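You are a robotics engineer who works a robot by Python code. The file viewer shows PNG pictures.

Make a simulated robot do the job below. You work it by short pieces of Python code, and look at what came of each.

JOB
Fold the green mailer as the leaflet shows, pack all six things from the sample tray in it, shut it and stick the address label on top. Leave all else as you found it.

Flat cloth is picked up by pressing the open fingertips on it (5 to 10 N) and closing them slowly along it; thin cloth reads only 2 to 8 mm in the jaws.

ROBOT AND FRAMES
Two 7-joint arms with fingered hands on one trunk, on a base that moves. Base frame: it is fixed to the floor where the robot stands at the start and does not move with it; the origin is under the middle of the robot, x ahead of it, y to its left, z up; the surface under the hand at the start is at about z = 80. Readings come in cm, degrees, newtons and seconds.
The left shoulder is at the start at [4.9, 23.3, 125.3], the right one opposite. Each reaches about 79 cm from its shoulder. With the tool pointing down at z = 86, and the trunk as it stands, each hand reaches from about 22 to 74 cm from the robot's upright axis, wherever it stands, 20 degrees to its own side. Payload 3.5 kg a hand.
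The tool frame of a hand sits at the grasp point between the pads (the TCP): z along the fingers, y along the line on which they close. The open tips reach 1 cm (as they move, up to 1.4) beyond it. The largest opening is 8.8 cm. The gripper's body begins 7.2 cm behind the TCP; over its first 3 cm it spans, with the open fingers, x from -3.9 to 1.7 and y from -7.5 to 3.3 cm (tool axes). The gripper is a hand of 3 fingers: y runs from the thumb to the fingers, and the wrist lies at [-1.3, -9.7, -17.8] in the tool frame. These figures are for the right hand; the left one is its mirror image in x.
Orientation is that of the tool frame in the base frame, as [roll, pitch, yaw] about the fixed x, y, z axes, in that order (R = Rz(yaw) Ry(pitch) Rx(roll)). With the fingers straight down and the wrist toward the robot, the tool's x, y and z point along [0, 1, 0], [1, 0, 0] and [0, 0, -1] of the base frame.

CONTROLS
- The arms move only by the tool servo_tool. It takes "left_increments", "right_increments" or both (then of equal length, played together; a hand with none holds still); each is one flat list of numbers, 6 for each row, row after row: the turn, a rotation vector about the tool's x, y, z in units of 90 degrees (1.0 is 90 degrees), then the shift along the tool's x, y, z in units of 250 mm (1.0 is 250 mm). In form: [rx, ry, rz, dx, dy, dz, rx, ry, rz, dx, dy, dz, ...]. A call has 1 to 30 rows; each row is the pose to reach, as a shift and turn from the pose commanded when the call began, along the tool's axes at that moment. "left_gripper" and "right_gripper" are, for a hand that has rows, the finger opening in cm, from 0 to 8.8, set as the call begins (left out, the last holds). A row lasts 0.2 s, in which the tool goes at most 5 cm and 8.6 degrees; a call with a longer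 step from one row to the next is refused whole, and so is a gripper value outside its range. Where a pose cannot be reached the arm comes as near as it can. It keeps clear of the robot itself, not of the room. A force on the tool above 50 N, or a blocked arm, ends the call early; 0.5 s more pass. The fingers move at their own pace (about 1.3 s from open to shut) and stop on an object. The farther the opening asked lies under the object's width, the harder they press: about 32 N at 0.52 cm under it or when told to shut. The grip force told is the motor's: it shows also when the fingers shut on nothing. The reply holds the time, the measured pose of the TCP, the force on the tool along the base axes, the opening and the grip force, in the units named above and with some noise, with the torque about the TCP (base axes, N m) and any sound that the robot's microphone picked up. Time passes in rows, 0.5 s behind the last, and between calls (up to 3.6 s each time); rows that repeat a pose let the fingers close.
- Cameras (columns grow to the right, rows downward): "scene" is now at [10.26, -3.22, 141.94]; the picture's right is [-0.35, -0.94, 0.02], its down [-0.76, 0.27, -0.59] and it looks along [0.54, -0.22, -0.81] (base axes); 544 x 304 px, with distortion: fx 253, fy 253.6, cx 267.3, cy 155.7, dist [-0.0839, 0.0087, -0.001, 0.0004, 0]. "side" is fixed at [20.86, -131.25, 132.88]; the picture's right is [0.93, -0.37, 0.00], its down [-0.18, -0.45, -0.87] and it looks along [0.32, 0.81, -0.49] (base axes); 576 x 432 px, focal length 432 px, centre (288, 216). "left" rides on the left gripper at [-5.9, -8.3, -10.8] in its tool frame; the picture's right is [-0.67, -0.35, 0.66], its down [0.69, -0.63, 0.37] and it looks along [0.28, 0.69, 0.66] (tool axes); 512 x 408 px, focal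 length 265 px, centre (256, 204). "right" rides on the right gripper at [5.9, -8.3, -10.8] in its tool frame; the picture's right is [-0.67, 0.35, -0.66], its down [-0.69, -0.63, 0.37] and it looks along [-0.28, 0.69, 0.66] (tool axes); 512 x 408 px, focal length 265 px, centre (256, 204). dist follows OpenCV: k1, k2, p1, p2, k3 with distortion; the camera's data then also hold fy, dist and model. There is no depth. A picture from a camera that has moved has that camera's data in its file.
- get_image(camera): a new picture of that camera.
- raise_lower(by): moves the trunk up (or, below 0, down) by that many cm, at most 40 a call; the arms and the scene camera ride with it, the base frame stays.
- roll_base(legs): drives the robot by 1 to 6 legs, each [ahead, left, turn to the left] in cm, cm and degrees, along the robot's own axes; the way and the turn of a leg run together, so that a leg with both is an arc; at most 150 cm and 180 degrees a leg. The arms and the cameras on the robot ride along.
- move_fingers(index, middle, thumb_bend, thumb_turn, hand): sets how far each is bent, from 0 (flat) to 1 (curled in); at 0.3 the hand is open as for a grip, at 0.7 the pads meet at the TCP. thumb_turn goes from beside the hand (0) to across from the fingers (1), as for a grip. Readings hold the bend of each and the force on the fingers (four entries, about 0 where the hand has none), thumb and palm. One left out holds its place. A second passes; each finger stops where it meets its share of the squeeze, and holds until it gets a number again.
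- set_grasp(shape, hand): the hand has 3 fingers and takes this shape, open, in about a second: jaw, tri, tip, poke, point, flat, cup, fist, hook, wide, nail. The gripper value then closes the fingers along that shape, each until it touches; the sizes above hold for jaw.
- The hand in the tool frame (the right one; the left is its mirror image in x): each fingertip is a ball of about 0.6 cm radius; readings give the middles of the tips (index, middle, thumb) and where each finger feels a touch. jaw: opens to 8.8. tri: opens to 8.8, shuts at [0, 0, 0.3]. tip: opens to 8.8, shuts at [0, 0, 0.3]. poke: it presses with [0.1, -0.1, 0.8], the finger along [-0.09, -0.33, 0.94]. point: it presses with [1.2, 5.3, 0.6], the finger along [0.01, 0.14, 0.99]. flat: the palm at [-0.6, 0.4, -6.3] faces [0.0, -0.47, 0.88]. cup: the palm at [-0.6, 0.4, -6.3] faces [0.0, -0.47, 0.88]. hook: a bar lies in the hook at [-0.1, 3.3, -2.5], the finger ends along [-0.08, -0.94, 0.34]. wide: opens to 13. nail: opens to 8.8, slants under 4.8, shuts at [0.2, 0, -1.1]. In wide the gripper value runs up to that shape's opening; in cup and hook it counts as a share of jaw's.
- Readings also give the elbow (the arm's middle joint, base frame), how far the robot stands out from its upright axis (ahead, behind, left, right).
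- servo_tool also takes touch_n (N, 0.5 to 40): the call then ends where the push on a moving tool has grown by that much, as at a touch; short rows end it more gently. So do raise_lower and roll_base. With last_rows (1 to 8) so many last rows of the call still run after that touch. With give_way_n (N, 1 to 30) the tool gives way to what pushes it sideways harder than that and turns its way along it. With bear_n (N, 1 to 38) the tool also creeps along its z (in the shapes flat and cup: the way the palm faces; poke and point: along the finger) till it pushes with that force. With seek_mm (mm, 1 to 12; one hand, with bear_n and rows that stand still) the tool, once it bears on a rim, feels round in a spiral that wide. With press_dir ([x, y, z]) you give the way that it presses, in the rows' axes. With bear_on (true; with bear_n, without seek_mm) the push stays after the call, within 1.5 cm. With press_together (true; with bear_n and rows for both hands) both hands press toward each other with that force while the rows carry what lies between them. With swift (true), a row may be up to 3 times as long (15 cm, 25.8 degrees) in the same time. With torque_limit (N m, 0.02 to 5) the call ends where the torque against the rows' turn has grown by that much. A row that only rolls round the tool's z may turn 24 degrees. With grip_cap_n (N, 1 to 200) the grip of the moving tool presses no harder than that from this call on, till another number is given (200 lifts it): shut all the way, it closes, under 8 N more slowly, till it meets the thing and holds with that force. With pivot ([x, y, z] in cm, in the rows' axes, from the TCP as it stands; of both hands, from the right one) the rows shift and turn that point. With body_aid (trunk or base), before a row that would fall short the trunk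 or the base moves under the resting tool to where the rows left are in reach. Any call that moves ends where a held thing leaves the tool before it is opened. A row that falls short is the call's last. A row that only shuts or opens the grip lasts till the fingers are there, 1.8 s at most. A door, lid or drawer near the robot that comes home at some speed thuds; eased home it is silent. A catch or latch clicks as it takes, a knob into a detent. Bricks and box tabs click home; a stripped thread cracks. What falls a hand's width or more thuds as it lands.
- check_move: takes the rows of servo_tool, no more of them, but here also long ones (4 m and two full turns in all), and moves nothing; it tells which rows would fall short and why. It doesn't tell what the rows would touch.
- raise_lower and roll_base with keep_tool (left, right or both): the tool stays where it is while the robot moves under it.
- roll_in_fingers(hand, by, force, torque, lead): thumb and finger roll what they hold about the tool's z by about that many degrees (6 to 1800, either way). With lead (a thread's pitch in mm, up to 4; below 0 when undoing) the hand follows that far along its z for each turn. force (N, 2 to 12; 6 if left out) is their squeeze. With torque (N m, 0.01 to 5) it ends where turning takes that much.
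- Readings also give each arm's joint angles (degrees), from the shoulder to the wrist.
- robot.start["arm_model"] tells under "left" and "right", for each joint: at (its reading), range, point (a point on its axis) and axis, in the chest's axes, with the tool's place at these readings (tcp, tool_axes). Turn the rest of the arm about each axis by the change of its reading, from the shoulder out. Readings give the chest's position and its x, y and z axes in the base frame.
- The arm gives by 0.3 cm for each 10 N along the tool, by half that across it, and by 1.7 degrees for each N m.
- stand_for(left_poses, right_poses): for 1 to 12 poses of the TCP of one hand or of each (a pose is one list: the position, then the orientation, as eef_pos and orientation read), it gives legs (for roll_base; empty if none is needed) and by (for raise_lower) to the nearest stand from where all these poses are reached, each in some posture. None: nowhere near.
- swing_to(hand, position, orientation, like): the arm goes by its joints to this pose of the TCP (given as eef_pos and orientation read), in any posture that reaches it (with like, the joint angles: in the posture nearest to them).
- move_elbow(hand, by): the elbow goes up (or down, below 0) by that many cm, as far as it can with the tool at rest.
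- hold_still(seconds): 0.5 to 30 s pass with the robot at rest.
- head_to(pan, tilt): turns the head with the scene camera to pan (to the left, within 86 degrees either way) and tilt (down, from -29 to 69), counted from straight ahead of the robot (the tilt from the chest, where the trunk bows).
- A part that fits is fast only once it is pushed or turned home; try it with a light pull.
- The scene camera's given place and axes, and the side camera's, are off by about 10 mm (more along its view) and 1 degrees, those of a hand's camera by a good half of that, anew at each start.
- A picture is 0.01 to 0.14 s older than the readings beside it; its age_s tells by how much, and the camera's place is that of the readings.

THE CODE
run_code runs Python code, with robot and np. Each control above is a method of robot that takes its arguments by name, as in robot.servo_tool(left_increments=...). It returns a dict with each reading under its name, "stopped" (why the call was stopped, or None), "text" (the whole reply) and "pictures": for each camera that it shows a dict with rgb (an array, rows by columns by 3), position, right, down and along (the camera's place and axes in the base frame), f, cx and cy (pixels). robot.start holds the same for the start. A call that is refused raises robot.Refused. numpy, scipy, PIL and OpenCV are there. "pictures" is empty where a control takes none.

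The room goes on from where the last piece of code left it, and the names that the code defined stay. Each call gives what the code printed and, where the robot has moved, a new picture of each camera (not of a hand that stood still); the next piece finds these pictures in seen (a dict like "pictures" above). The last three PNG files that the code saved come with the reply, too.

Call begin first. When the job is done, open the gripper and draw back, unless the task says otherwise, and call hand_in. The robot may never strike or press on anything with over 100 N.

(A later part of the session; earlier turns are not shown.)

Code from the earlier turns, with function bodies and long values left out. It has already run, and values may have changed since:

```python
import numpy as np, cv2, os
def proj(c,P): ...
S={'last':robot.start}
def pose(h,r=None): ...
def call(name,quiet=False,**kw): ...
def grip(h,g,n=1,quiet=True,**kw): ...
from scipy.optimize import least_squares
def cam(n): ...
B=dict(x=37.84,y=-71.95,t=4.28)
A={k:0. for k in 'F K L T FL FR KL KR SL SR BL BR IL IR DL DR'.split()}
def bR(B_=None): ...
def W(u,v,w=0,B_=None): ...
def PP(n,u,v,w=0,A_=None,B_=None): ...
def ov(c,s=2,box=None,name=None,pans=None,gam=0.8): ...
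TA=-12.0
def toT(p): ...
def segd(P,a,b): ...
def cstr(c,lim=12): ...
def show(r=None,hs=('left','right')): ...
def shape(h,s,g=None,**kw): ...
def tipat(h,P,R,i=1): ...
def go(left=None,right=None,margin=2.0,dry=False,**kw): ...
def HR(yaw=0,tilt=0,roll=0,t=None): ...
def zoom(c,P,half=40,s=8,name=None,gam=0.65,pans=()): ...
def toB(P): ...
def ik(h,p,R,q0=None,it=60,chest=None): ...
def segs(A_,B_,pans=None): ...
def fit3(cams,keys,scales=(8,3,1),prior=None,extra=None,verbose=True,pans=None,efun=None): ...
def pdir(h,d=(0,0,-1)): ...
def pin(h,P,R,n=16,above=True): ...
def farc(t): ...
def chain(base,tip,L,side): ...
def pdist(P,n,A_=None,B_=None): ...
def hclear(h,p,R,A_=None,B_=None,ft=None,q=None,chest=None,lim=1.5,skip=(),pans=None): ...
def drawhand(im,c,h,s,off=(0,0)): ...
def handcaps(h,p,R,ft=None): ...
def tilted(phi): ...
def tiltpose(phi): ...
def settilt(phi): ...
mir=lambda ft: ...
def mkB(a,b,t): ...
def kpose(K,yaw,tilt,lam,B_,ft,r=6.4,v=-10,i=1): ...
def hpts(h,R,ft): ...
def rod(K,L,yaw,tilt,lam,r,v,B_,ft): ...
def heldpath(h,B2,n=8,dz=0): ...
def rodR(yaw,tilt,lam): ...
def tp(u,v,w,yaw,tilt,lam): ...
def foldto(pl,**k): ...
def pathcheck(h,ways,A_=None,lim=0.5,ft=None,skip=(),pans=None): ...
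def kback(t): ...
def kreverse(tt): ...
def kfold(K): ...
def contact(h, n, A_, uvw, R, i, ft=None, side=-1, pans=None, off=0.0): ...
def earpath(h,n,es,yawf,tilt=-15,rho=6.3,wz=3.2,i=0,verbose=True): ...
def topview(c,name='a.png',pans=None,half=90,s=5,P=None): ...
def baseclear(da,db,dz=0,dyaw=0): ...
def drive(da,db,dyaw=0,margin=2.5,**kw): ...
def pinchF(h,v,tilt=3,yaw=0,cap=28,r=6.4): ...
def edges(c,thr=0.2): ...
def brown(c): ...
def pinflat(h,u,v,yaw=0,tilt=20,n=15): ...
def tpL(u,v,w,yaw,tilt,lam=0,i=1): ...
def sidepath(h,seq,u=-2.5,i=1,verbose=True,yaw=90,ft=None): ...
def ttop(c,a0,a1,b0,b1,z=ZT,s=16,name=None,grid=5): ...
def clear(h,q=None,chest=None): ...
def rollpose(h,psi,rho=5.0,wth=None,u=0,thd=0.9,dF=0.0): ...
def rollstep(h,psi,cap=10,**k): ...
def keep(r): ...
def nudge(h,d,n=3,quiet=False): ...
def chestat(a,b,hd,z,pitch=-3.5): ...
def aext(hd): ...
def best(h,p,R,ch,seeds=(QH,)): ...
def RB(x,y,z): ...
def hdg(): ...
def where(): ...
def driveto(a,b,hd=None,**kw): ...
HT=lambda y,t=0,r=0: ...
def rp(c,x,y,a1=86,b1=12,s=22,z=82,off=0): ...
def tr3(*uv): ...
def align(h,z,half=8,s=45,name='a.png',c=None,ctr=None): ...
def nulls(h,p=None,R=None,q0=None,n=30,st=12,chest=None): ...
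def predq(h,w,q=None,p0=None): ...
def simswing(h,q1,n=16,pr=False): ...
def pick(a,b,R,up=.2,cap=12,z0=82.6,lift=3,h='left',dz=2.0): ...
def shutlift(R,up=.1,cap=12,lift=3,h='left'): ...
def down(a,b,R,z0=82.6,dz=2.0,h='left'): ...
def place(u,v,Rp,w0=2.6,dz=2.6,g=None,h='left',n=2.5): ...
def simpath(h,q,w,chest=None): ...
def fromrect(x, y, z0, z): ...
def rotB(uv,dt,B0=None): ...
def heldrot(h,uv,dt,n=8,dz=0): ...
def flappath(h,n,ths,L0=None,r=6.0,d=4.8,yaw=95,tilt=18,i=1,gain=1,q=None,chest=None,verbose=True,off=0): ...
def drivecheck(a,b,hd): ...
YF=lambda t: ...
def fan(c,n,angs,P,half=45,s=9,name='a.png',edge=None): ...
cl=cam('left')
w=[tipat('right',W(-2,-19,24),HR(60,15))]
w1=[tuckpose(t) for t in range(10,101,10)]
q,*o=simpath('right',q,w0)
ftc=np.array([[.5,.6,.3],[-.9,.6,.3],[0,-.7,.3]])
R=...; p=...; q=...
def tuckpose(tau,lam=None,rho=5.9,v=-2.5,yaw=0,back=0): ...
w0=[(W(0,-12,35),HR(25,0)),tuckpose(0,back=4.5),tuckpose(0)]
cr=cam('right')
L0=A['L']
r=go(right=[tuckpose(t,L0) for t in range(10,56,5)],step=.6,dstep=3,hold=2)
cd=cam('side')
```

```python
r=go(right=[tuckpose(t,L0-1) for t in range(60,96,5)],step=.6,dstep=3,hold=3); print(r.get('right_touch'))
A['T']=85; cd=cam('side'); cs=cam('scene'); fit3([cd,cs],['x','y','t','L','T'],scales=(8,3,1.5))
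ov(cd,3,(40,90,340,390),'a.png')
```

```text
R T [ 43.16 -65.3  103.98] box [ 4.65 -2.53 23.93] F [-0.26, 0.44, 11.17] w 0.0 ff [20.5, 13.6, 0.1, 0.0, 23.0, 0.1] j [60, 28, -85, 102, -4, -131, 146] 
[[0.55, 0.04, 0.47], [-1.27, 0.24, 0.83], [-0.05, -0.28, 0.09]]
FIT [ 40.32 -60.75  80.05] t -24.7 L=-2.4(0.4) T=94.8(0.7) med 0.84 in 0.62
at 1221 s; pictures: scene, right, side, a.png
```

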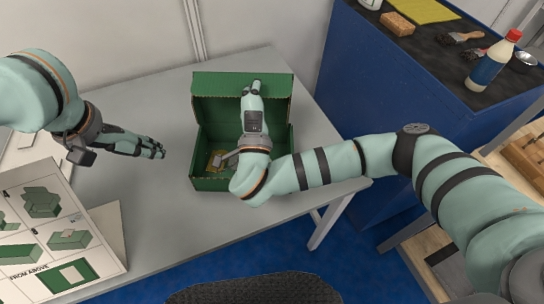

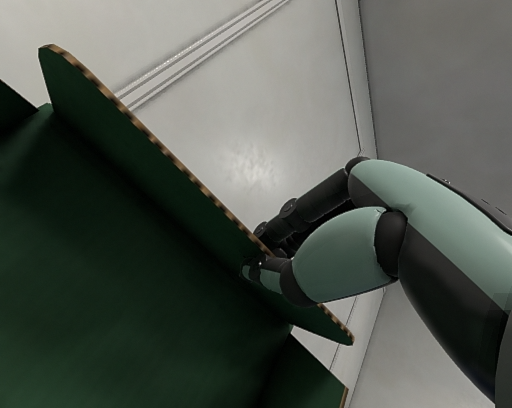

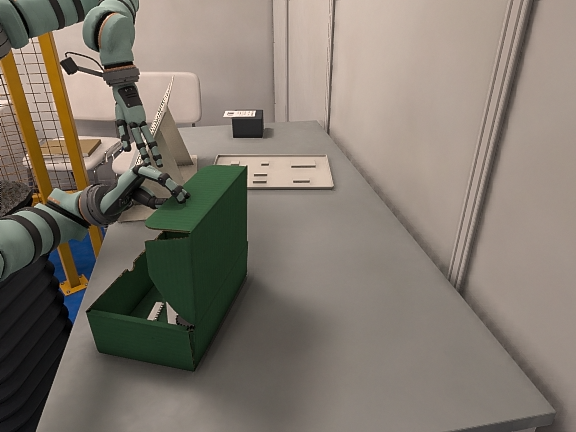

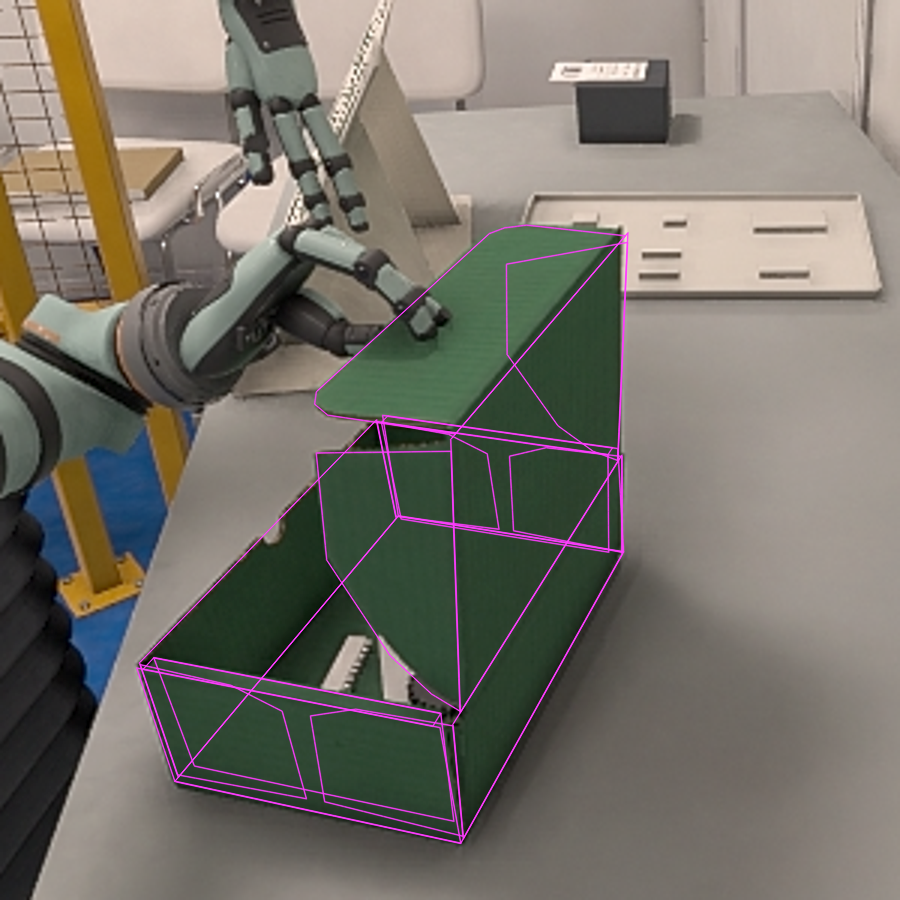

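```python
def wrench(h,sec=1.0):
    r=call('hold_still',quiet=True,seconds=sec); F=np.array(r.get(h+'_mean force',r[h+'_contact_force'])); M=np.array(r[h+'_moment']); return F@bR(B),M@bR(B)
def creaseM(h):
    F,M=wrench(h); p=toB(pose(h)[0]); out={}
    for n,u in (('T',32),('L',16.2)):
        c=toB(PP(n,u,0)); d=(p-c)/100; out[n]=round(float(np.cross(d,F)[1]+M[1]),3)
    return F.round(1),M.round(2),out
print(creaseM('right'))
r=go(right=[tuckpose(t,L0-1) for t in (100,103)],step=.6,dstep=3,hold=3); print(creaseM('right'))
A['T']=100; cd=cam('side'); fit3([cd],['L','T'],scales=(5,2),pans=['L','T','K','SR','DR'])
r=go(right=[tuckpose(t,L0) for t in (90,80,72)],step=.6,dstep=3,hold=3); A['T']=72; print(creaseM('right'))
cd=cam('side'); fit3([cd],['L','T'],scales=(5,2),pans=['L','T','K','SR','DR'])
grip('right',4.0,grip_cap_n=200);grip('right',4.0); show(hs=('right',))
A['T']=65; cd=cam('side'); fit3([cd],['L','T'],scales=(8,3),pans=['L','T','K','SR','DR']); ov(cd,3,(40,90,340,390),'a.png')
```

```text
(array([-0.4, -0. , 11.2]), array([-0.1 , -0.41, -0.03]), {'T': 0.213, 'L': -0.005})
R T [ 43.86 -65.33 103.41] box [ 5.13 -2.68 23.36] F [-3.79, -5.31, 11.55] w 0.0 ff [21.1, 13.3, 0.0, 0.0, 23.6, 0.0] j [60, 26, -88, 96, -9, -131, 150] 
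(array([ 0.1, -6. , 11.1]), array([-0.09, -0.44, -0.06]), {'T': 0.101, 'L': -0.033})
FIT [ 40.32 -60.75  80.05] t -24.7 L=-3.1(0.3) T=102.3(0.6) med 1.02 in 0.55
R T [ 44.04 -65.1  105.94] box [ 5.19 -2.39 25.89] F [-0.53, -1.42, 3.36] w 0.0 ff [16.8, 8.7, 0.0, 0.1, 22.1, 0.1] j [62, 30, -74, 112, 13, -126, 134] 
(array([ 0.4, -1.8,  3.4]), array([ 0.03, -0.15, -0.05]), {'T': 0.025, 'L': 0.037})
FIT [ 40.32 -60.75  80.05] t -24.7 L=-3.6(0.2) T=72.7(0.7) med 2.05 in 0.43
R T [ 44.12 -65.11 105.78] box [ 5.28 -2.37 25.73] F [0.03, -0.1, 0.05] w 4.06 ff [0.1, 0.0, 0.0, 0.1, 0.0, 0.0] j [62, 30, -74, 112, 14, -126, 134] 
FIT [ 40.32 -60.75  80.05] t -24.7 L=-3.7(0.2) T=70.3(0.7) med 1.94 in 0.45
at 1230 s; pictures: scene, right, side, a.png
```

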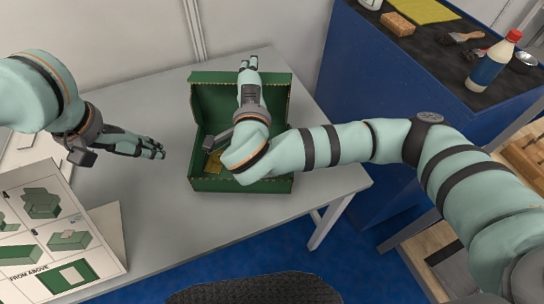

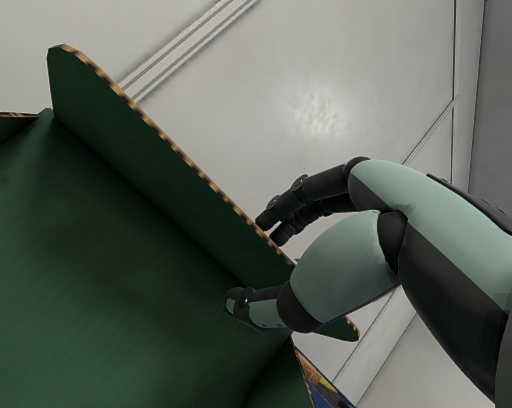

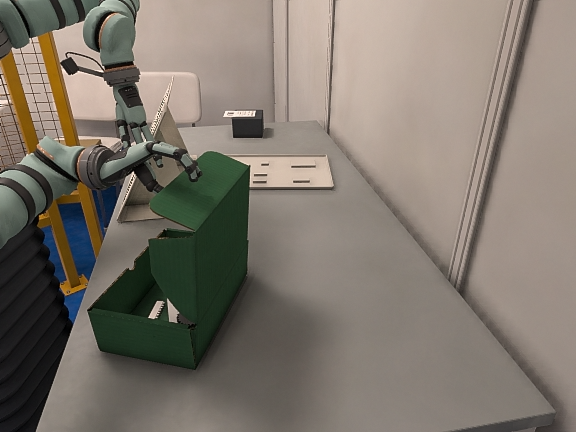

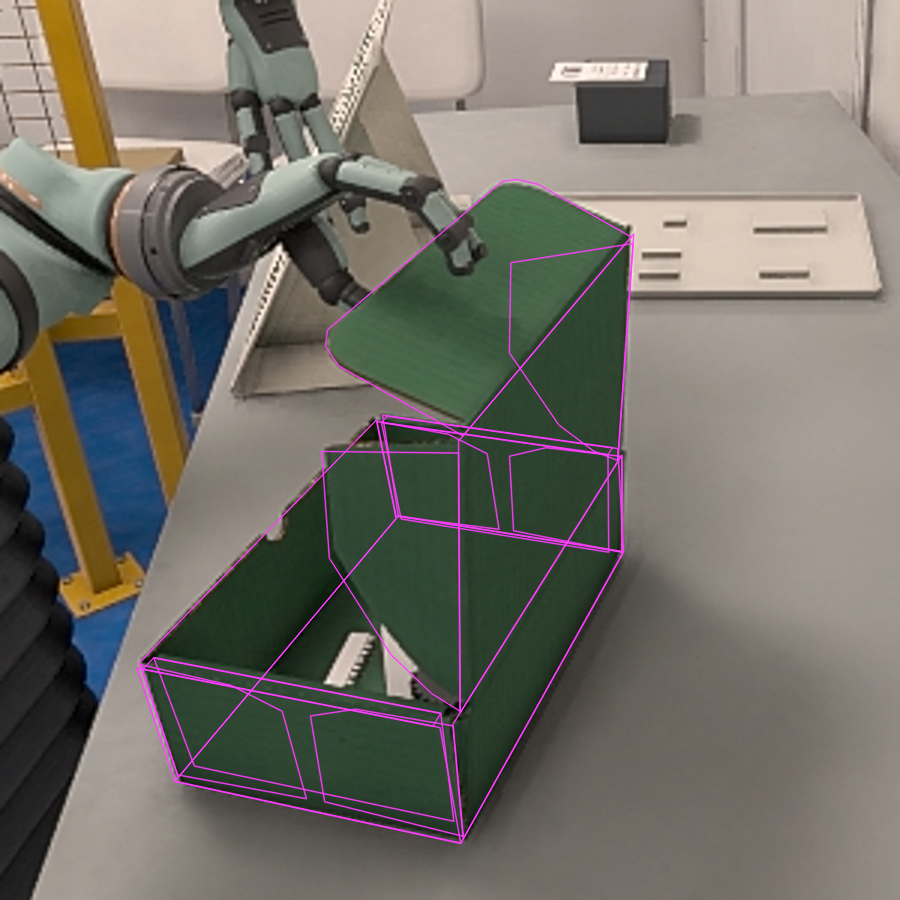

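```python
p,R=pose('right'); w=[(p-R[:,2]*5,R),(W(-9,-10,25),HR(15,-20)),(W(-14,-16,22),HR(25,0))]; print(pathcheck('right',w,lim=.8),go(right=w,dry=True)); go(right=w,quiet=True); shape('right','flat')
cs=cam('scene');cd=cam('side');cr=cam('right');cl=cam('left')
fit3([cs,cd,cr,cl],['x','y','t','L','T','F'],scales=(5,2)); print(A)
ov(cs,4,(140,20,360,230),'a.png')
def lidpath(h,Ls,r=12.5,v=5,yaw=lambda L:-105+L*.35,tilt=18,off=0,verbose=True,i=1):
    out=[];q=None
    for L in Ls:
        A_=dict(A,L=L); R=HR(yaw(L),tilt); p,R,info=contact(h,'L',A_,(16.2+r,v),R,i,off=off); out.append((p,R))
        if verbose:
            q,er=ik(h,p,R,q);print(L,*info,toB(p+R@np.array(S['last'][h+'_fingertips'][1])).round(1),q.astype(int),'%.1f'%er,cstr(clear(h,q),6),{k:v for k,v in hclear(h,p,R,A_,q=q,lim=0.8).items() if not k.startswith('L/')})
    return out
lidpath('left',[-4,15,35,50,63,75,93]);
```

```text
DRY right ikerr 5.4 [  16  -18   -4  140   58 -163   55]  mutual 7.3
{} [('right', 'ik', np.float64(5.43235549909435), array([  16,  -18,   -4,  140,   58, -163,   55]))]
Traceback (most recent call last):
  File "code199", line 1, in <module>
    p,R=pose('right'); w=[(p-R[:,2]*5,R),(W(-9,-10,25),HR(15,-20)),(W(-14,-16,22),HR(25,0))]; print(pathcheck('right',w,lim=.8),go(right=w,dry=True)); go(right=w,quiet=True); shape('right','flat')
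                                                                                                                                                       ~~^^^^^^^^^^^^^^^^^^^^
  File "code25", line 41, in go
    if bad: raise Unsafe(str(bad))
            ^^^^^^^^^^^^^^^^^^^^^^
Unsafe: [('right', 'ik', np.float64(5.43235549909435), array([  16,  -18,   -4,  140,   58, -163,   55]))]
at 1230 s; pictures: none, as the robot has not moved
```

```python
p,R=pose('right'); w=[(p-R[:,2]*5,R),(W(-6,-7,25),HR(10,-25))]; print(pathcheck('right',w,lim=.8),go(right=w,dry=True)); go(right=w,quiet=True)
w=[tipat('left',W(-1,27,27),HR(-45,15))]; print(go(left=w,dry=True)); go(left=w,quiet=True)
print(drivecheck(-8,-43,-15),drivecheck(-8,-43,-30),drivecheck(-4.5,-43,-30),baseclear(0,3.7,0,-15))
```

```text
DRY right ikerr 0.0 [  44   30  -48  140   51 -143  119]  mutual 7.3
{} []
DRY left ikerr 0.0 [ 83  85 -75 102 131 -76  -1] leaflet:8.9(palm) mutual 15.5
[]
{} {} {} {}
at 1235 s; pictures: scene, right, left, side
```

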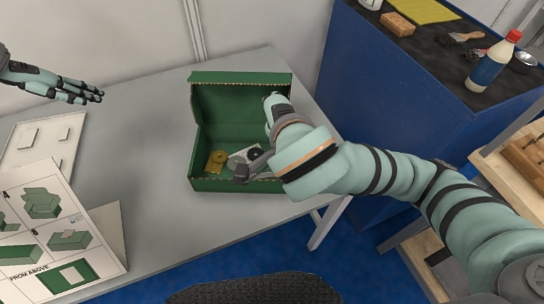

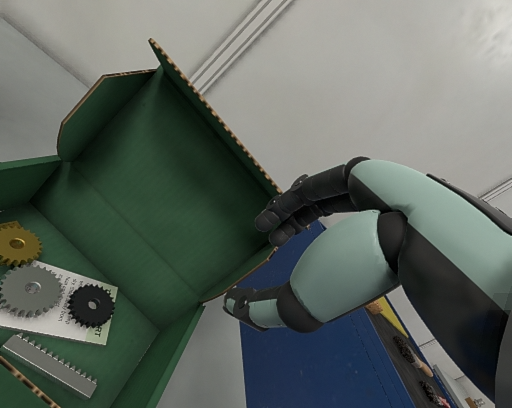

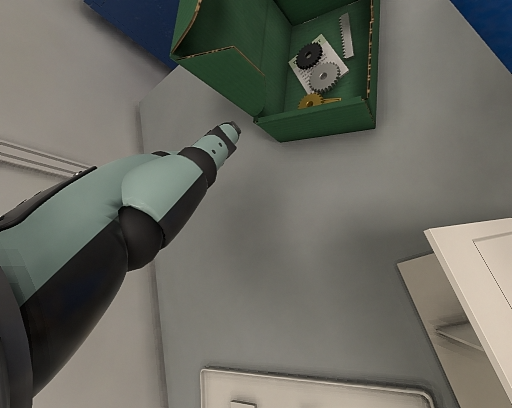

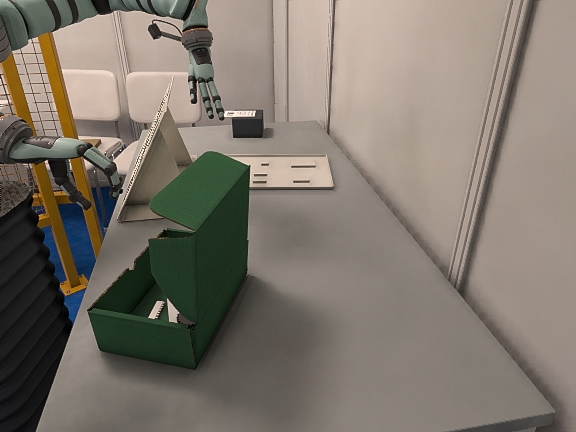

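```python
driveto(-8,-42,-32); driveto(-5,-42); call('head_to',quiet=True,pan=10,tilt=52); shape('right','flat'); show()
cs=cam('scene');cd=cam('side');cr=cam('right');cl=cam('left')
fit3([cs,cd,cr,cl],['x','y','t','L','T','F'],scales=(5,2)); print(A)
ov(cs,4,(160,20,380,230),'a.png')
def lidpath(h,Ls,r=12.5,v=5,yaw=lambda L:-105+L*.35,tilt=18,off=0,verbose=True,i=1):
    out=[];q=None
    for L in Ls:
        A_=dict(A,L=L); R=HR(yaw(L),tilt); p,R,info=contact(h,'L',A_,(16.2+r,v),R,i,off=off); out.append((p,R))
        if verbose:
            q,er=ik(h,p,R,q);print(L,*info,toB(p+R@np.array(S['last'][h+'_fingertips'][1])).round(1),q.astype(int),'%.1f'%er,cstr(clear(h,q),6),{k:v for k,v in hclear(h,p,R,A_,q=q,lim=0.8).items() if not k.startswith('L/')})
    return out
lidpath('left',[-4,15,35,50,63,75,93]);
def tuckpush(states,rho=6.3,v=-1,yaw=18,tilt=-3,off=0,verbose=True):
    out=[];q=None;h='right'
    for L,t in states:
        A_=dict(A,L=L,T=t); R=HR(yaw,tilt); p,R,info=contact(h,'T',A_,(32+rho,v),R,1,off=off); out.append((p,R))
        if verbose:
            q,er=ik(h,p,R,q);print(L,t,*info,toB(p+R@np.array(S['last'][h+'_fingertips'][1])).round(1),'tip',toB(PP('T',39.7,0,0,A_)).round(1),q.astype(int),'%.1f'%er,cstr(clear(h,q),6),{k:v for k,v in hclear(h,p,R,A_,q=q,lim=0.8).items() if not k.startswith('T/')})
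    return out
tuckpush([(62,70),(62,88),(62,104),(68,103)]); print(toB(PP('F',-16.22,0)),toB(PP('L',16.2,0)))
```

```text
robot [ -7.91 -41.7    0.  ] -31.799999999999997 None
robot [ -5.12 -42.19   0.  ] -32.3 None
L T [ 50.55 -39.67 107.96] box [ 0.49 23.43 27.91] F [-0.2, 0.03, 0.06] w 0.0 ff [0.1, 0.0, 0.0, 0.0, 0.0, 0.0] j [82, 86, -74, 103, 131, -77, 0] 
R T [ 25.54 -70.53 105.2 ] box [ -9.34 -15.06  25.15] F [-0.04, 0.05, -0.17] w 0.01 ff [0.0, 0.0, 0.0, 0.0, 0.0, 0.1] j [44, 29, -48, 140, 52, -144, 120] 
FIT [ 40.57 -60.76  80.05] t -23.4 L=-3.5(0.2) T=75.7(0.2) F=87.7(0.3) med 0.90 in 0.68
{'F': 87.70308423463338, 'K': 87.31849581057975, 'L': -3.483675710853127, 'T': 75.67832531029974, 'FL': 90, 'FR': 90, 'KL': 90, 'KR': 90, 'SL': 89.75911194166983, 'SR': 88.21022471835362, 'BL': 90, 'BR': 90, 'IL': 90, 'IR': 90, 'DL': 96, 'DR': 98}
-4 th2 [31.8  9.3] [14.1  5.  19.9] [  88   29  -71   17  142 -108  -58] 2.0  {'T/th2': -0.2, 'T/th1': 0.7}
15 idx2 [29.4  6.3] [ 8.1  5.  20.6] [ 82  54 -73  69 136 -91 -34] 0.0  {'T/idx2': 0.7, 'T/th2': -0.1, 'T/idx1': 0.5}
35 idx2 [29.9  6.1] [ 3.6  5.  19.5] [ 80  63 -75  90 129 -81 -21] 0.0  {}
50 idx2 [30.3  5.9] [ 0.6  5.  17.6] [ 78  67 -77 101 122 -73 -11] 0.0  {}
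63 idx2 [30.5  5.8] [-1.6  5.  15.2] [ 75  69 -79 108 113 -68  -3] 0.0  {}
75 idx2 [30.6  5.6] [-3.   5.  12.6] [ 73  70 -81 113 105 -63   4] 0.0  {}
93 mid2 [28.7  5. ] [-3.9  5.   8.6] [ 68  68 -83 115  93 -58  15] 0.0 leaflet:4.8(fore2) {}
62 70 mid2 [38.3 -1. ] [-10.3  -1.   12.6] tip [-10.9  -0.   11.1] [  45   25  -73  129   48 -114  106] 0.0  {}
62 88 mid2 [38.3 -1. ] [-9.  -1.  11.1] tip [-9.1 -0.   9.5] [  46   25  -74  126   45 -108  104] 0.0  {}
62 104 mid2 [38.3 -1. ] [-7.5 -1.  10.2] tip [-7.2 -0.   8.6] [  47   26  -74  122   43 -103  102] 0.0  {}
68 103 mid2 [38.3 -1. ] [-7.7 -1.   8.5] tip [-7.3  0.   7. ] [  46   26  -76  121   40 -100  101] 0.0  {'F/idx2': 0.3, 'F/mid2': 0.2}
[-8.59  0.    7.94] [ 8.64 -0.    7.92]
at 1242 s; pictures: scene, right, left, side, a.png
```

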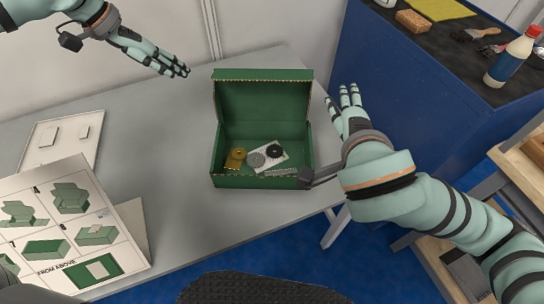

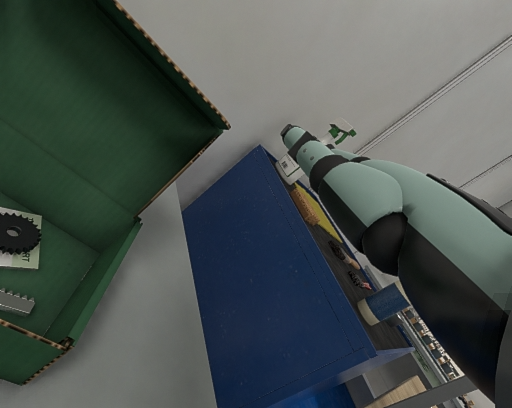

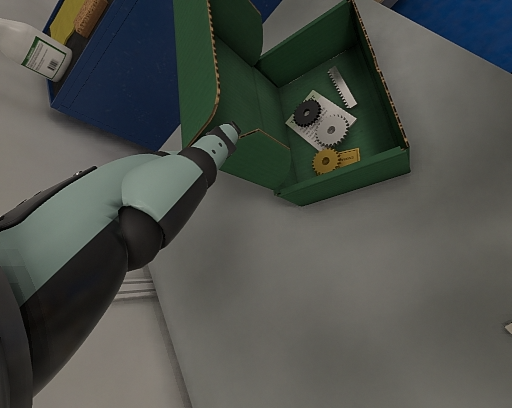

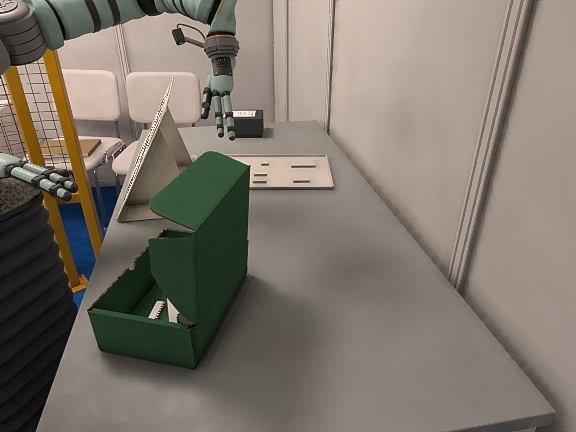

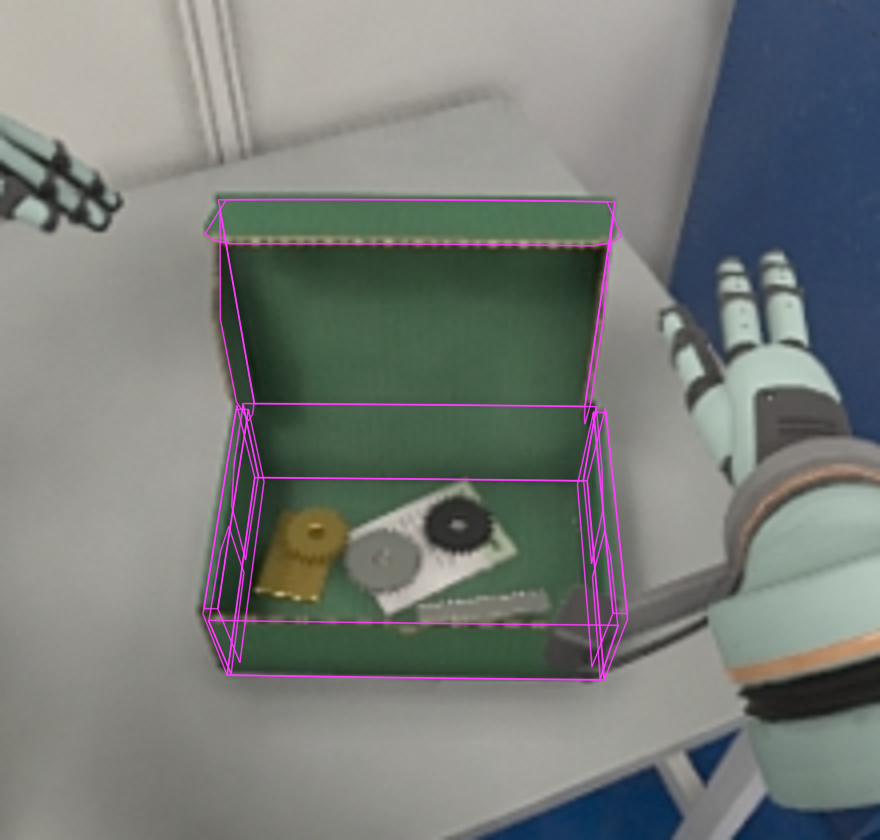

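```python
A['T']=73
R=HR(18,-3); w=[tipat('right',W(-10,-14,20),R),tipat('right',W(-14.5,-4,13),R)]; print(pathcheck('right',w,lim=1.5),go(right=w,dry=True))
YL=lambda L:-88+L*.2
kw=dict(r=13,v=8,yaw=YL,tilt=24)
lidpath('left',[-4,15,35,50,63,75,93],**kw)
p,R=lidpath('left',[A['L']],off=-.8,verbose=False,**kw)[0]; wl=[(p+bR(B)@np.array([0,7,3]),R),(p,R)]; print(pathcheck('left',wl,lim=.7),go(left=wl,dry=True))
```

```text
DRY right ikerr 1.7 [ -20  -13  -43  137    9 -101   21]  mutual 25.7
{} [('right', 'ik', np.float64(1.6593256044430418), array([ -20,  -13,  -43,  137,    9, -101,   21]))]
-4 idx1 [31.7  8.9] [13.1  8.  20.5] [ 85  50 -76  58 134 -95 -27] 0.0  {'T/idx2': 0.6, 'T/th2': -0.7, 'T/th1': 0.7, 'T/idx0': 0.4, 'T/idx1': -0.0}
15 idx2 [30.1  8.8] [ 8.2  8.  21.1] [ 85  61 -77  80 131 -89 -15] 0.0  {'T/idx2': 0.4, 'T/th2': 0.7, 'T/idx1': 0.3}
35 idx2 [30.6  8.7] [ 3.4  8.  20. ] [ 84  68 -79  97 125 -82  -4] 0.0  {'T/idx2': 0.6, 'T/idx1': 0.7}
50 idx2 [30.9  8.6] [ 0.2  8.  17.9] [ 81  72 -80 107 119 -77   3] 0.0  {'T/idx2': 0.6}
63 idx2 [31.1  8.5] [-2.   8.  15.4] [ 79  73 -82 113 112 -72   9] 0.0  {'T/idx2': 0.4}
75 idx2 [31.2  8.4] [-3.5  8.  12.7] [ 76  73 -83 116 105 -69  14] 0.0  {'T/idx2': 0.4}
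93 mid2 [29.2  8. ] [-4.4  8.   8.6] [ 71  70 -85 117  96 -64  21] 0.0 leaflet:5.7(fore2) {}
DRY left ikerr 0.0 [ 86  49 -76  55 135 -95 -29] leaflet:11.8(upper) mutual 27.4
{'T/th2': (-0.6, '15/15'), 'L/th2': (0.3, '15/15')} []
at 1242 s; pictures: none, as the robot has not moved
```

```python
R=HR(18,-3); w=[tipat('right',W(-1,-17,19),HR(15,-10)),tipat('right',W(-9,-15,12.5),R),tipat('right',W(-13.5,-6,12),R)]; print(pathcheck('right',w,lim=1.5),go(right=w,dry=True)); wr=w
YL=lambda L:-93+L*.25
kw=dict(r=12,v=9.2,yaw=YL,tilt=18)
lidpath('left',[-4,15,35,50,63,75,93],**kw)
p,R=lidpath('left',[A['L']],off=-.8,verbose=False,**kw)[0]; wl=[(p+bR(B)@np.array([0,7,3]),R),(p,R)]; print(pathcheck('left',wl,lim=.7),go(left=wl,dry=True))
```

```text
DRY right ikerr 0.0 [  34   33  -69  139   42 -113   99]  mutual 28.0
{} []
-4 idx0 [31.9 11. ] [12.9  9.2 19.5] [ 81  51 -73  53 138 -94 -40] 0.0  {'T/idx1': 0.0, 'T/idx0': 0.0, 'DL/th2': 0.7, 'DL/idx1': 0.2, 'DL/idx0': 0.2}
15 idx2 [29.  10.2] [ 8.4  9.2 20.1] [ 80  62 -74  77 134 -85 -27] 0.0  {'T/th2': 0.6, 'T/idx1': 0.5, 'T/idx0': 0.6, 'DL/idx2': 0.7, 'DL/idx1': 0.7}
35 idx2 [29.5 10. ] [ 4.   9.2 19.2] [ 78  70 -76  95 127 -77 -16] 0.0  {}
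50 idx2 [29.8  9.9] [ 1.   9.2 17.3] [ 75  74 -77 105 120 -70  -9] 0.0  {}
63 idx2 [30.   9.8] [-1.1  9.2 15. ] [ 73  76 -79 111 113 -65  -2] 0.0  {}
75 idx2 [30.1  9.7] [-2.5  9.2 12.5] [ 70  76 -80 115 105 -61   3] 0.0  {}
93 mid2 [28.2  9.2] [-3.4  9.2  8.6] [ 66  74 -83 116  94 -56  11] 0.0 leaflet:4.0(fore2) {}
DRY left ikerr 0.0 [ 82  49 -74  50 139 -94 -41] leaflet:10.3(upper) mutual 27.4
{'L/th2': (0.7, '15/15'), 'DL/th2': (0.6, '15/15')} []
at 1242 s; pictures: none, as the robot has not moved
```

```python
def lidpath(h,Ls,r=12.5,v=5,yaw=None,tilt=None,off=0,verbose=True,i=1):
    out=[];q=None
    for L in Ls:
        A_=dict(A,L=L); R=HR(yaw(L),tilt(L)); p,R,info=contact(h,'L',A_,(16.2+r,v),R,i,off=off); out.append((p,R))
        if verbose:
            q,er=ik(h,p,R,q);print(L,*info,toB(p+R@np.array(S['last'][h+'_fingertips'][1])).round(1),q.astype(int),'%.1f'%er,cstr(clear(h,q),6),{k:v for k,v in hclear(h,p,R,A_,q=q,lim=0.8).items() if not k.startswith('L/')})
    return out
for y0,t0 in ((-20,55),(-45,50)):
    kw=dict(r=12.5,v=5,yaw=lambda L:y0+(-72-y0)*min(L,63)/63,tilt=lambda L:t0+(24-t0)*min(L,63)/63)
    lidpath('left',[-4,15,35,50,63,75,93],**kw)
    p,R=lidpath('left',[A['L']],off=-.8,verbose=False,**kw)[0]; wl=[(p+bR(B)@np.array([0,7,7]),R),(p+[0,0,6],R),(p,R)]; print(pathcheck('left',wl,lim=.7),go(left=wl,dry=True))
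```

```text
-4 idx2 [29.5  3.5] [11.9  5.  20.1] [  97   22  -88   25  161 -136   64] 1.2  {'T/th2': 0.3}
15 idx2 [29.8  3.9] [ 7.9  5.  20.6] [  95   44  -83   71  143 -115   60] 0.0  {}
35 idx2 [30.3  4.5] [ 3.6  5.  19.5] [  87   56  -76   96  127 -104   50] 0.0  {}
50 idx2 [30.5  5. ] [ 0.5  5.  17.6] [ 77  62 -69 108 117 -95  38] 0.0  {}
63 idx2 [30.6  5.4] [-1.6  5.  15.2] [ 67  65 -64 112 109 -86  22] 0.0  {}
75 idx2 [30.7  5.4] [-3.   5.  12.5] [ 63  64 -65 114 104 -83  23] 0.0  {'T/idx2': 0.8}
93 mid2 [28.7  5. ] [-3.9  5.   8.6] [ 58  62 -67 114  97 -80  22] 0.0 leaflet:3.2(fore) {}
DRY left ikerr 2.6 [  95   15  -64   11  141 -144   63]  mutual 17.4
{'L/idx2': (0.6, '18/20'), 'T/idx2': (0.6, '18/20'), 'L/th2': (0.6, '20/20'), 'T/th2': (0.6, '20/20')} [('left', 'ik', np.float64(2.5910988942145936), array([  95,   15,  -64,   11,  141, -144,   63]))]
-4 idx2 [29.4  4.2] [12.5  5.  20.1] [  99   30  -95   41  151 -120   35] 0.0  {'T/th2': -0.3, 'T/idx1': 0.4, 'T/idx0': 0.7}
15 idx2 [29.9  4.5] [ 8.2  5.  20.6] [  99   47  -92   74  139 -104   35] 0.0  {}
35 idx2 [30.3  4.9] [ 3.6  5.  19.5] [ 94  58 -87  96 127 -92  31] 0.0  {}
50 idx2 [30.5  5.1] [ 0.5  5.  17.6] [ 87  64 -84 107 118 -82  26] 0.0  {}
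63 idx2 [30.6  5.4] [-1.6  5.  15.2] [ 80  68 -81 112 110 -74  18] 0.0  {}
75 idx2 [30.7  5.4] [-3.   5.  12.5] [ 76  67 -83 114 104 -71  20] 0.0  {'T/idx2': 0.8}
93 mid2 [28.7  5. ] [-3.9  5.   8.6] [ 72  65 -84 114  97 -67  21] 0.0  {}
DRY left ikerr 0.0 [  99   28  -96   36  152 -120   32]  mutual 20.2
{'L/idx2': (0.5, '15/17'), 'T/idx2': (0.5, '15/17'), 'L/th2': (0.5, '17/17'), 'T/th2': (-0.0, '17/17')} []
at 1242 s; pictures: none, as the robot has not moved
```

```python
print(drivecheck(-3,-42,-32.3)); driveto(-3,-42,touch_n=8)
R=HR(18,-3); wr=[tipat('right',W(-1,-17,19),HR(15,-10)),tipat('right',W(-8,-16,12),R),tipat('right',W(-13,-7,11.5),R)]; print(pathcheck('right',wr,lim=1.5),go(right=wr,dry=True))
y0,t0=-42,50; kw=dict(r=12.5,v=4,yaw=lambda L:y0+(-72-y0)*min(L,63)/63,tilt=lambda L:t0+(24-t0)*min(L,63)/63)
p,R=lidpath('left',[A['L']],off=-1.2,verbose=False,**kw)[0]; wl=[(p+bR(B)@np.array([0,7,7]),R),(p+[0,0,6],R),(p,R)]; print(pathcheck('left',wl,lim=.7),go(left=wl,dry=True))
go(left=wl)
r=go(left=lidpath('left',[0,8,16,24,32,40],verbose=False,**kw),step=.6,dstep=2.5,touch_n=6,hold=3); print(r.get('left_touch'))
A['L']=40; cs=cam('scene');cd=cam('side');cr=cam('right')
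fit3([cs,cd,cr],['x','y','t','L','T'],scales=(6,2))
ov(cs,5,(170,40,370,230),'a.png',pans=()); ov(cd,3,(40,110,340,410),'b.png')
```

```text
{}
robot [ -2.71 -41.6    0.  ] -32.0 None
DRY right ikerr 0.0 [  -5   11  -42  141   26 -107   48]  mutual 29.6
{} []
DRY left ikerr 0.0 [ 101   29  -97   43  153 -118   39]  mutual 17.5
{'L/th2': (0.3, '17/17'), 'T/th2': (0.1, '17/17')} []
L T [ 50.66 -56.84 106.1 ] box [ 7.71  7.6  26.05] F [0.9, 0.9, 4.2] w 0.0 ff [0.1, 0.0, 0.0, 0.0, 4.6, 0.0] j [98, 30, -88, 46, 148, -122, 44] 
L T [ 43.01 -49.89 102.59] box [-2.07 10.95 22.54] F [1.07, -1.69, 1.17] w 0.0 ff [1.9, 0.0, 0.0, 0.0, 0.1, 0.0] j [86, 59, -77, 104, 122, -96, 40] 
[[-1.35, 7.87, -1.43], None, None]
FIT [ 39.71 -60.6   80.05] t -21.9 L=37.8(0.3) T=78.2(0.7) med 2.57 in 0.35
at 1253 s; pictures: scene, right, left, side, a.png, b.png
```

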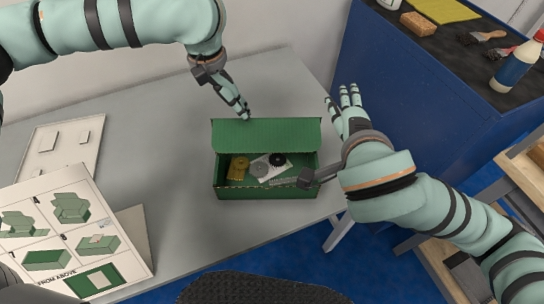

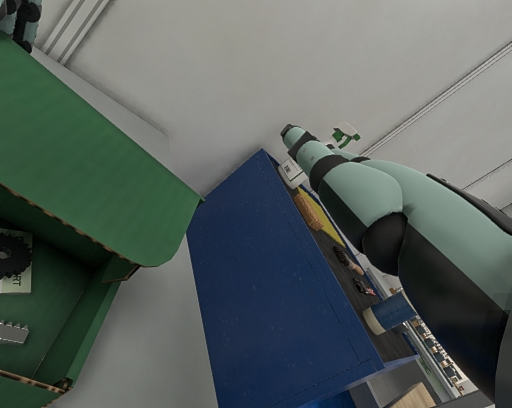

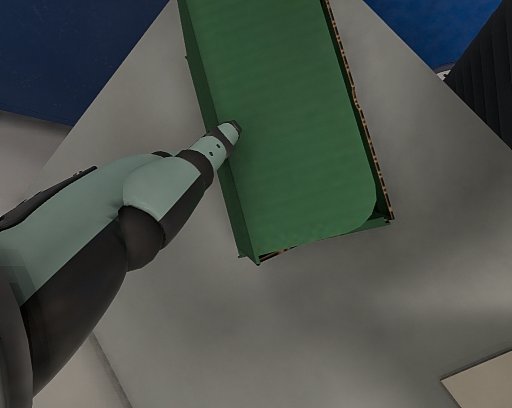

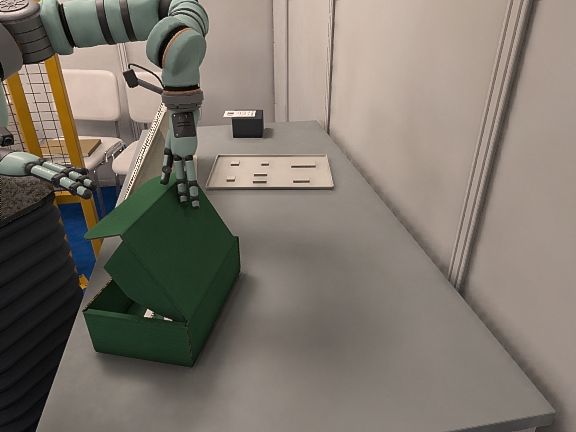

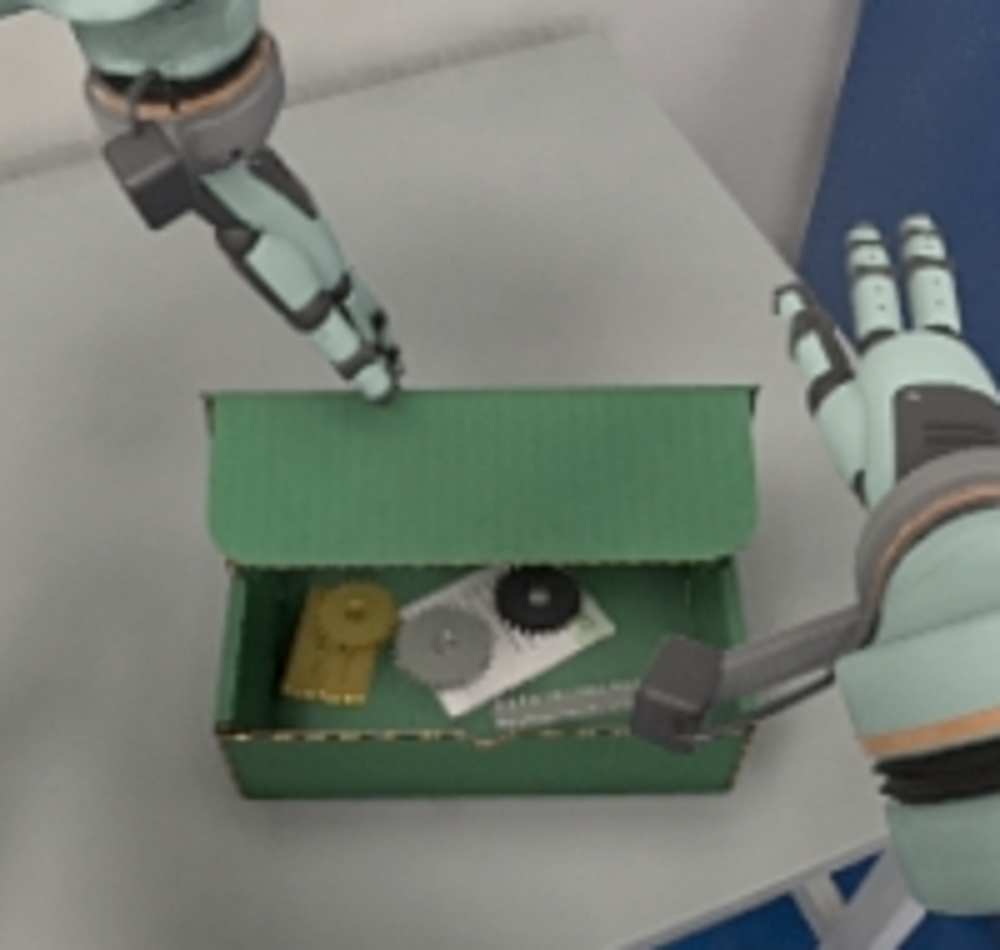

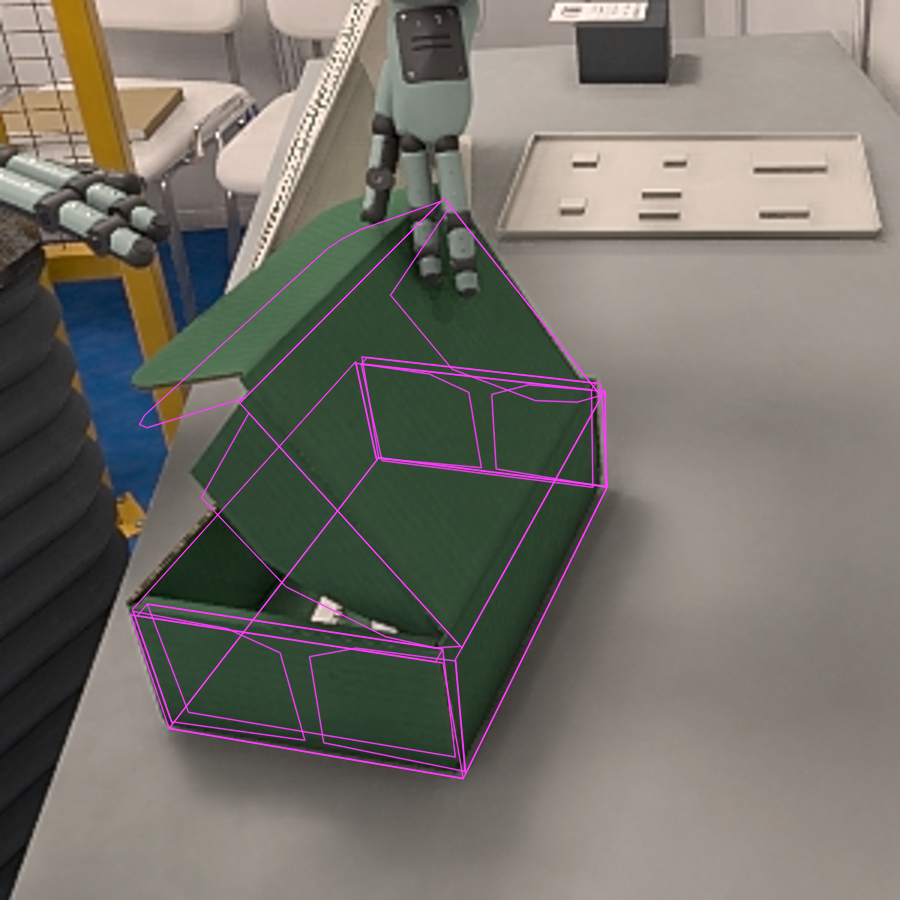

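```python
def ptfit(obs,keys):
    def get(y):
        A_=dict(A);B_=dict(B)
        for k,v in zip(keys,y): (A_ if k in A else B_)[k]=float(v)
        return A_,B_
    def res(y):
        A_,B_=get(y); return np.concatenate([proj(c,PP(n,*uvw,A_=A_,B_=B_)[None])[0]-px for c,n,uvw,px in obs])
    s=least_squares(res,[A[k] if k in A else B[k] for k in keys]); A_,B_=get(s.x); A.update(A_);B.update(B_)
    print('PT',toT(W(0,0)),round(B['t']-TA,1),{k:round(A[k],1) for k in keys if k in A},s.fun.round(1))
sd=lambda x,y,x0=40,y0=110,s=3: np.array([x0+x/s-.5,y0+y/s-.5])
sc=lambda x,y: sd(x,y,170,40,5)
obs=[(cd,'base',(-8.4,-12.7,-.15),sd(170,720)),(cd,'base',(8.4,-12.7,-.15),sd(462,768)),(cd,'L',(32,-11.45,0),sd(241,375)),(cd,'T',(39.3,-10,0),sd(133,383)),
(cs,'base',(-8.4,12.4,-.15),sc(243,796)),(cs,'base',(-8.4,-12.4,-.15),sc(733,792)),(cs,'F',(-16.22,12.25,0),sc(219,736)),(cs,'L',(32,11.45,0),sc(203,395)),(cs,'L',(32,-11.45,0),sc(759,387)),(cs,'T',(39.55,0,0),sc(484,561))]
ptfit(obs,['x','y','t','L','T'])
cl=cam('left')
fit3([cs,cd,cr,cl],['x','y','t','L','T'],scales=(2,1.2))
ov(cs,5,(170,40,370,230),'a.png'); ov(cd,3,(40,110,340,410),'b.png')
```

```text
PT [ 39.63 -59.99  80.05] -22.4 {'L': 34.5, 'T': 69.9} [-1.7  0.7 -0.6  2.2  3.3  4.2  1.  -0.6  0.3  1.6 -2.2  2.1 -0.2  0.2  0.1  0.4 -0.9  1.5 -1.1  0.5]
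FIT [ 39.51 -60.22  80.05] t -21.7 L=34.8(0.1) T=66.4(0.6) med 1.13 in 0.56
at 1253 s; pictures: a.png, b.png
```

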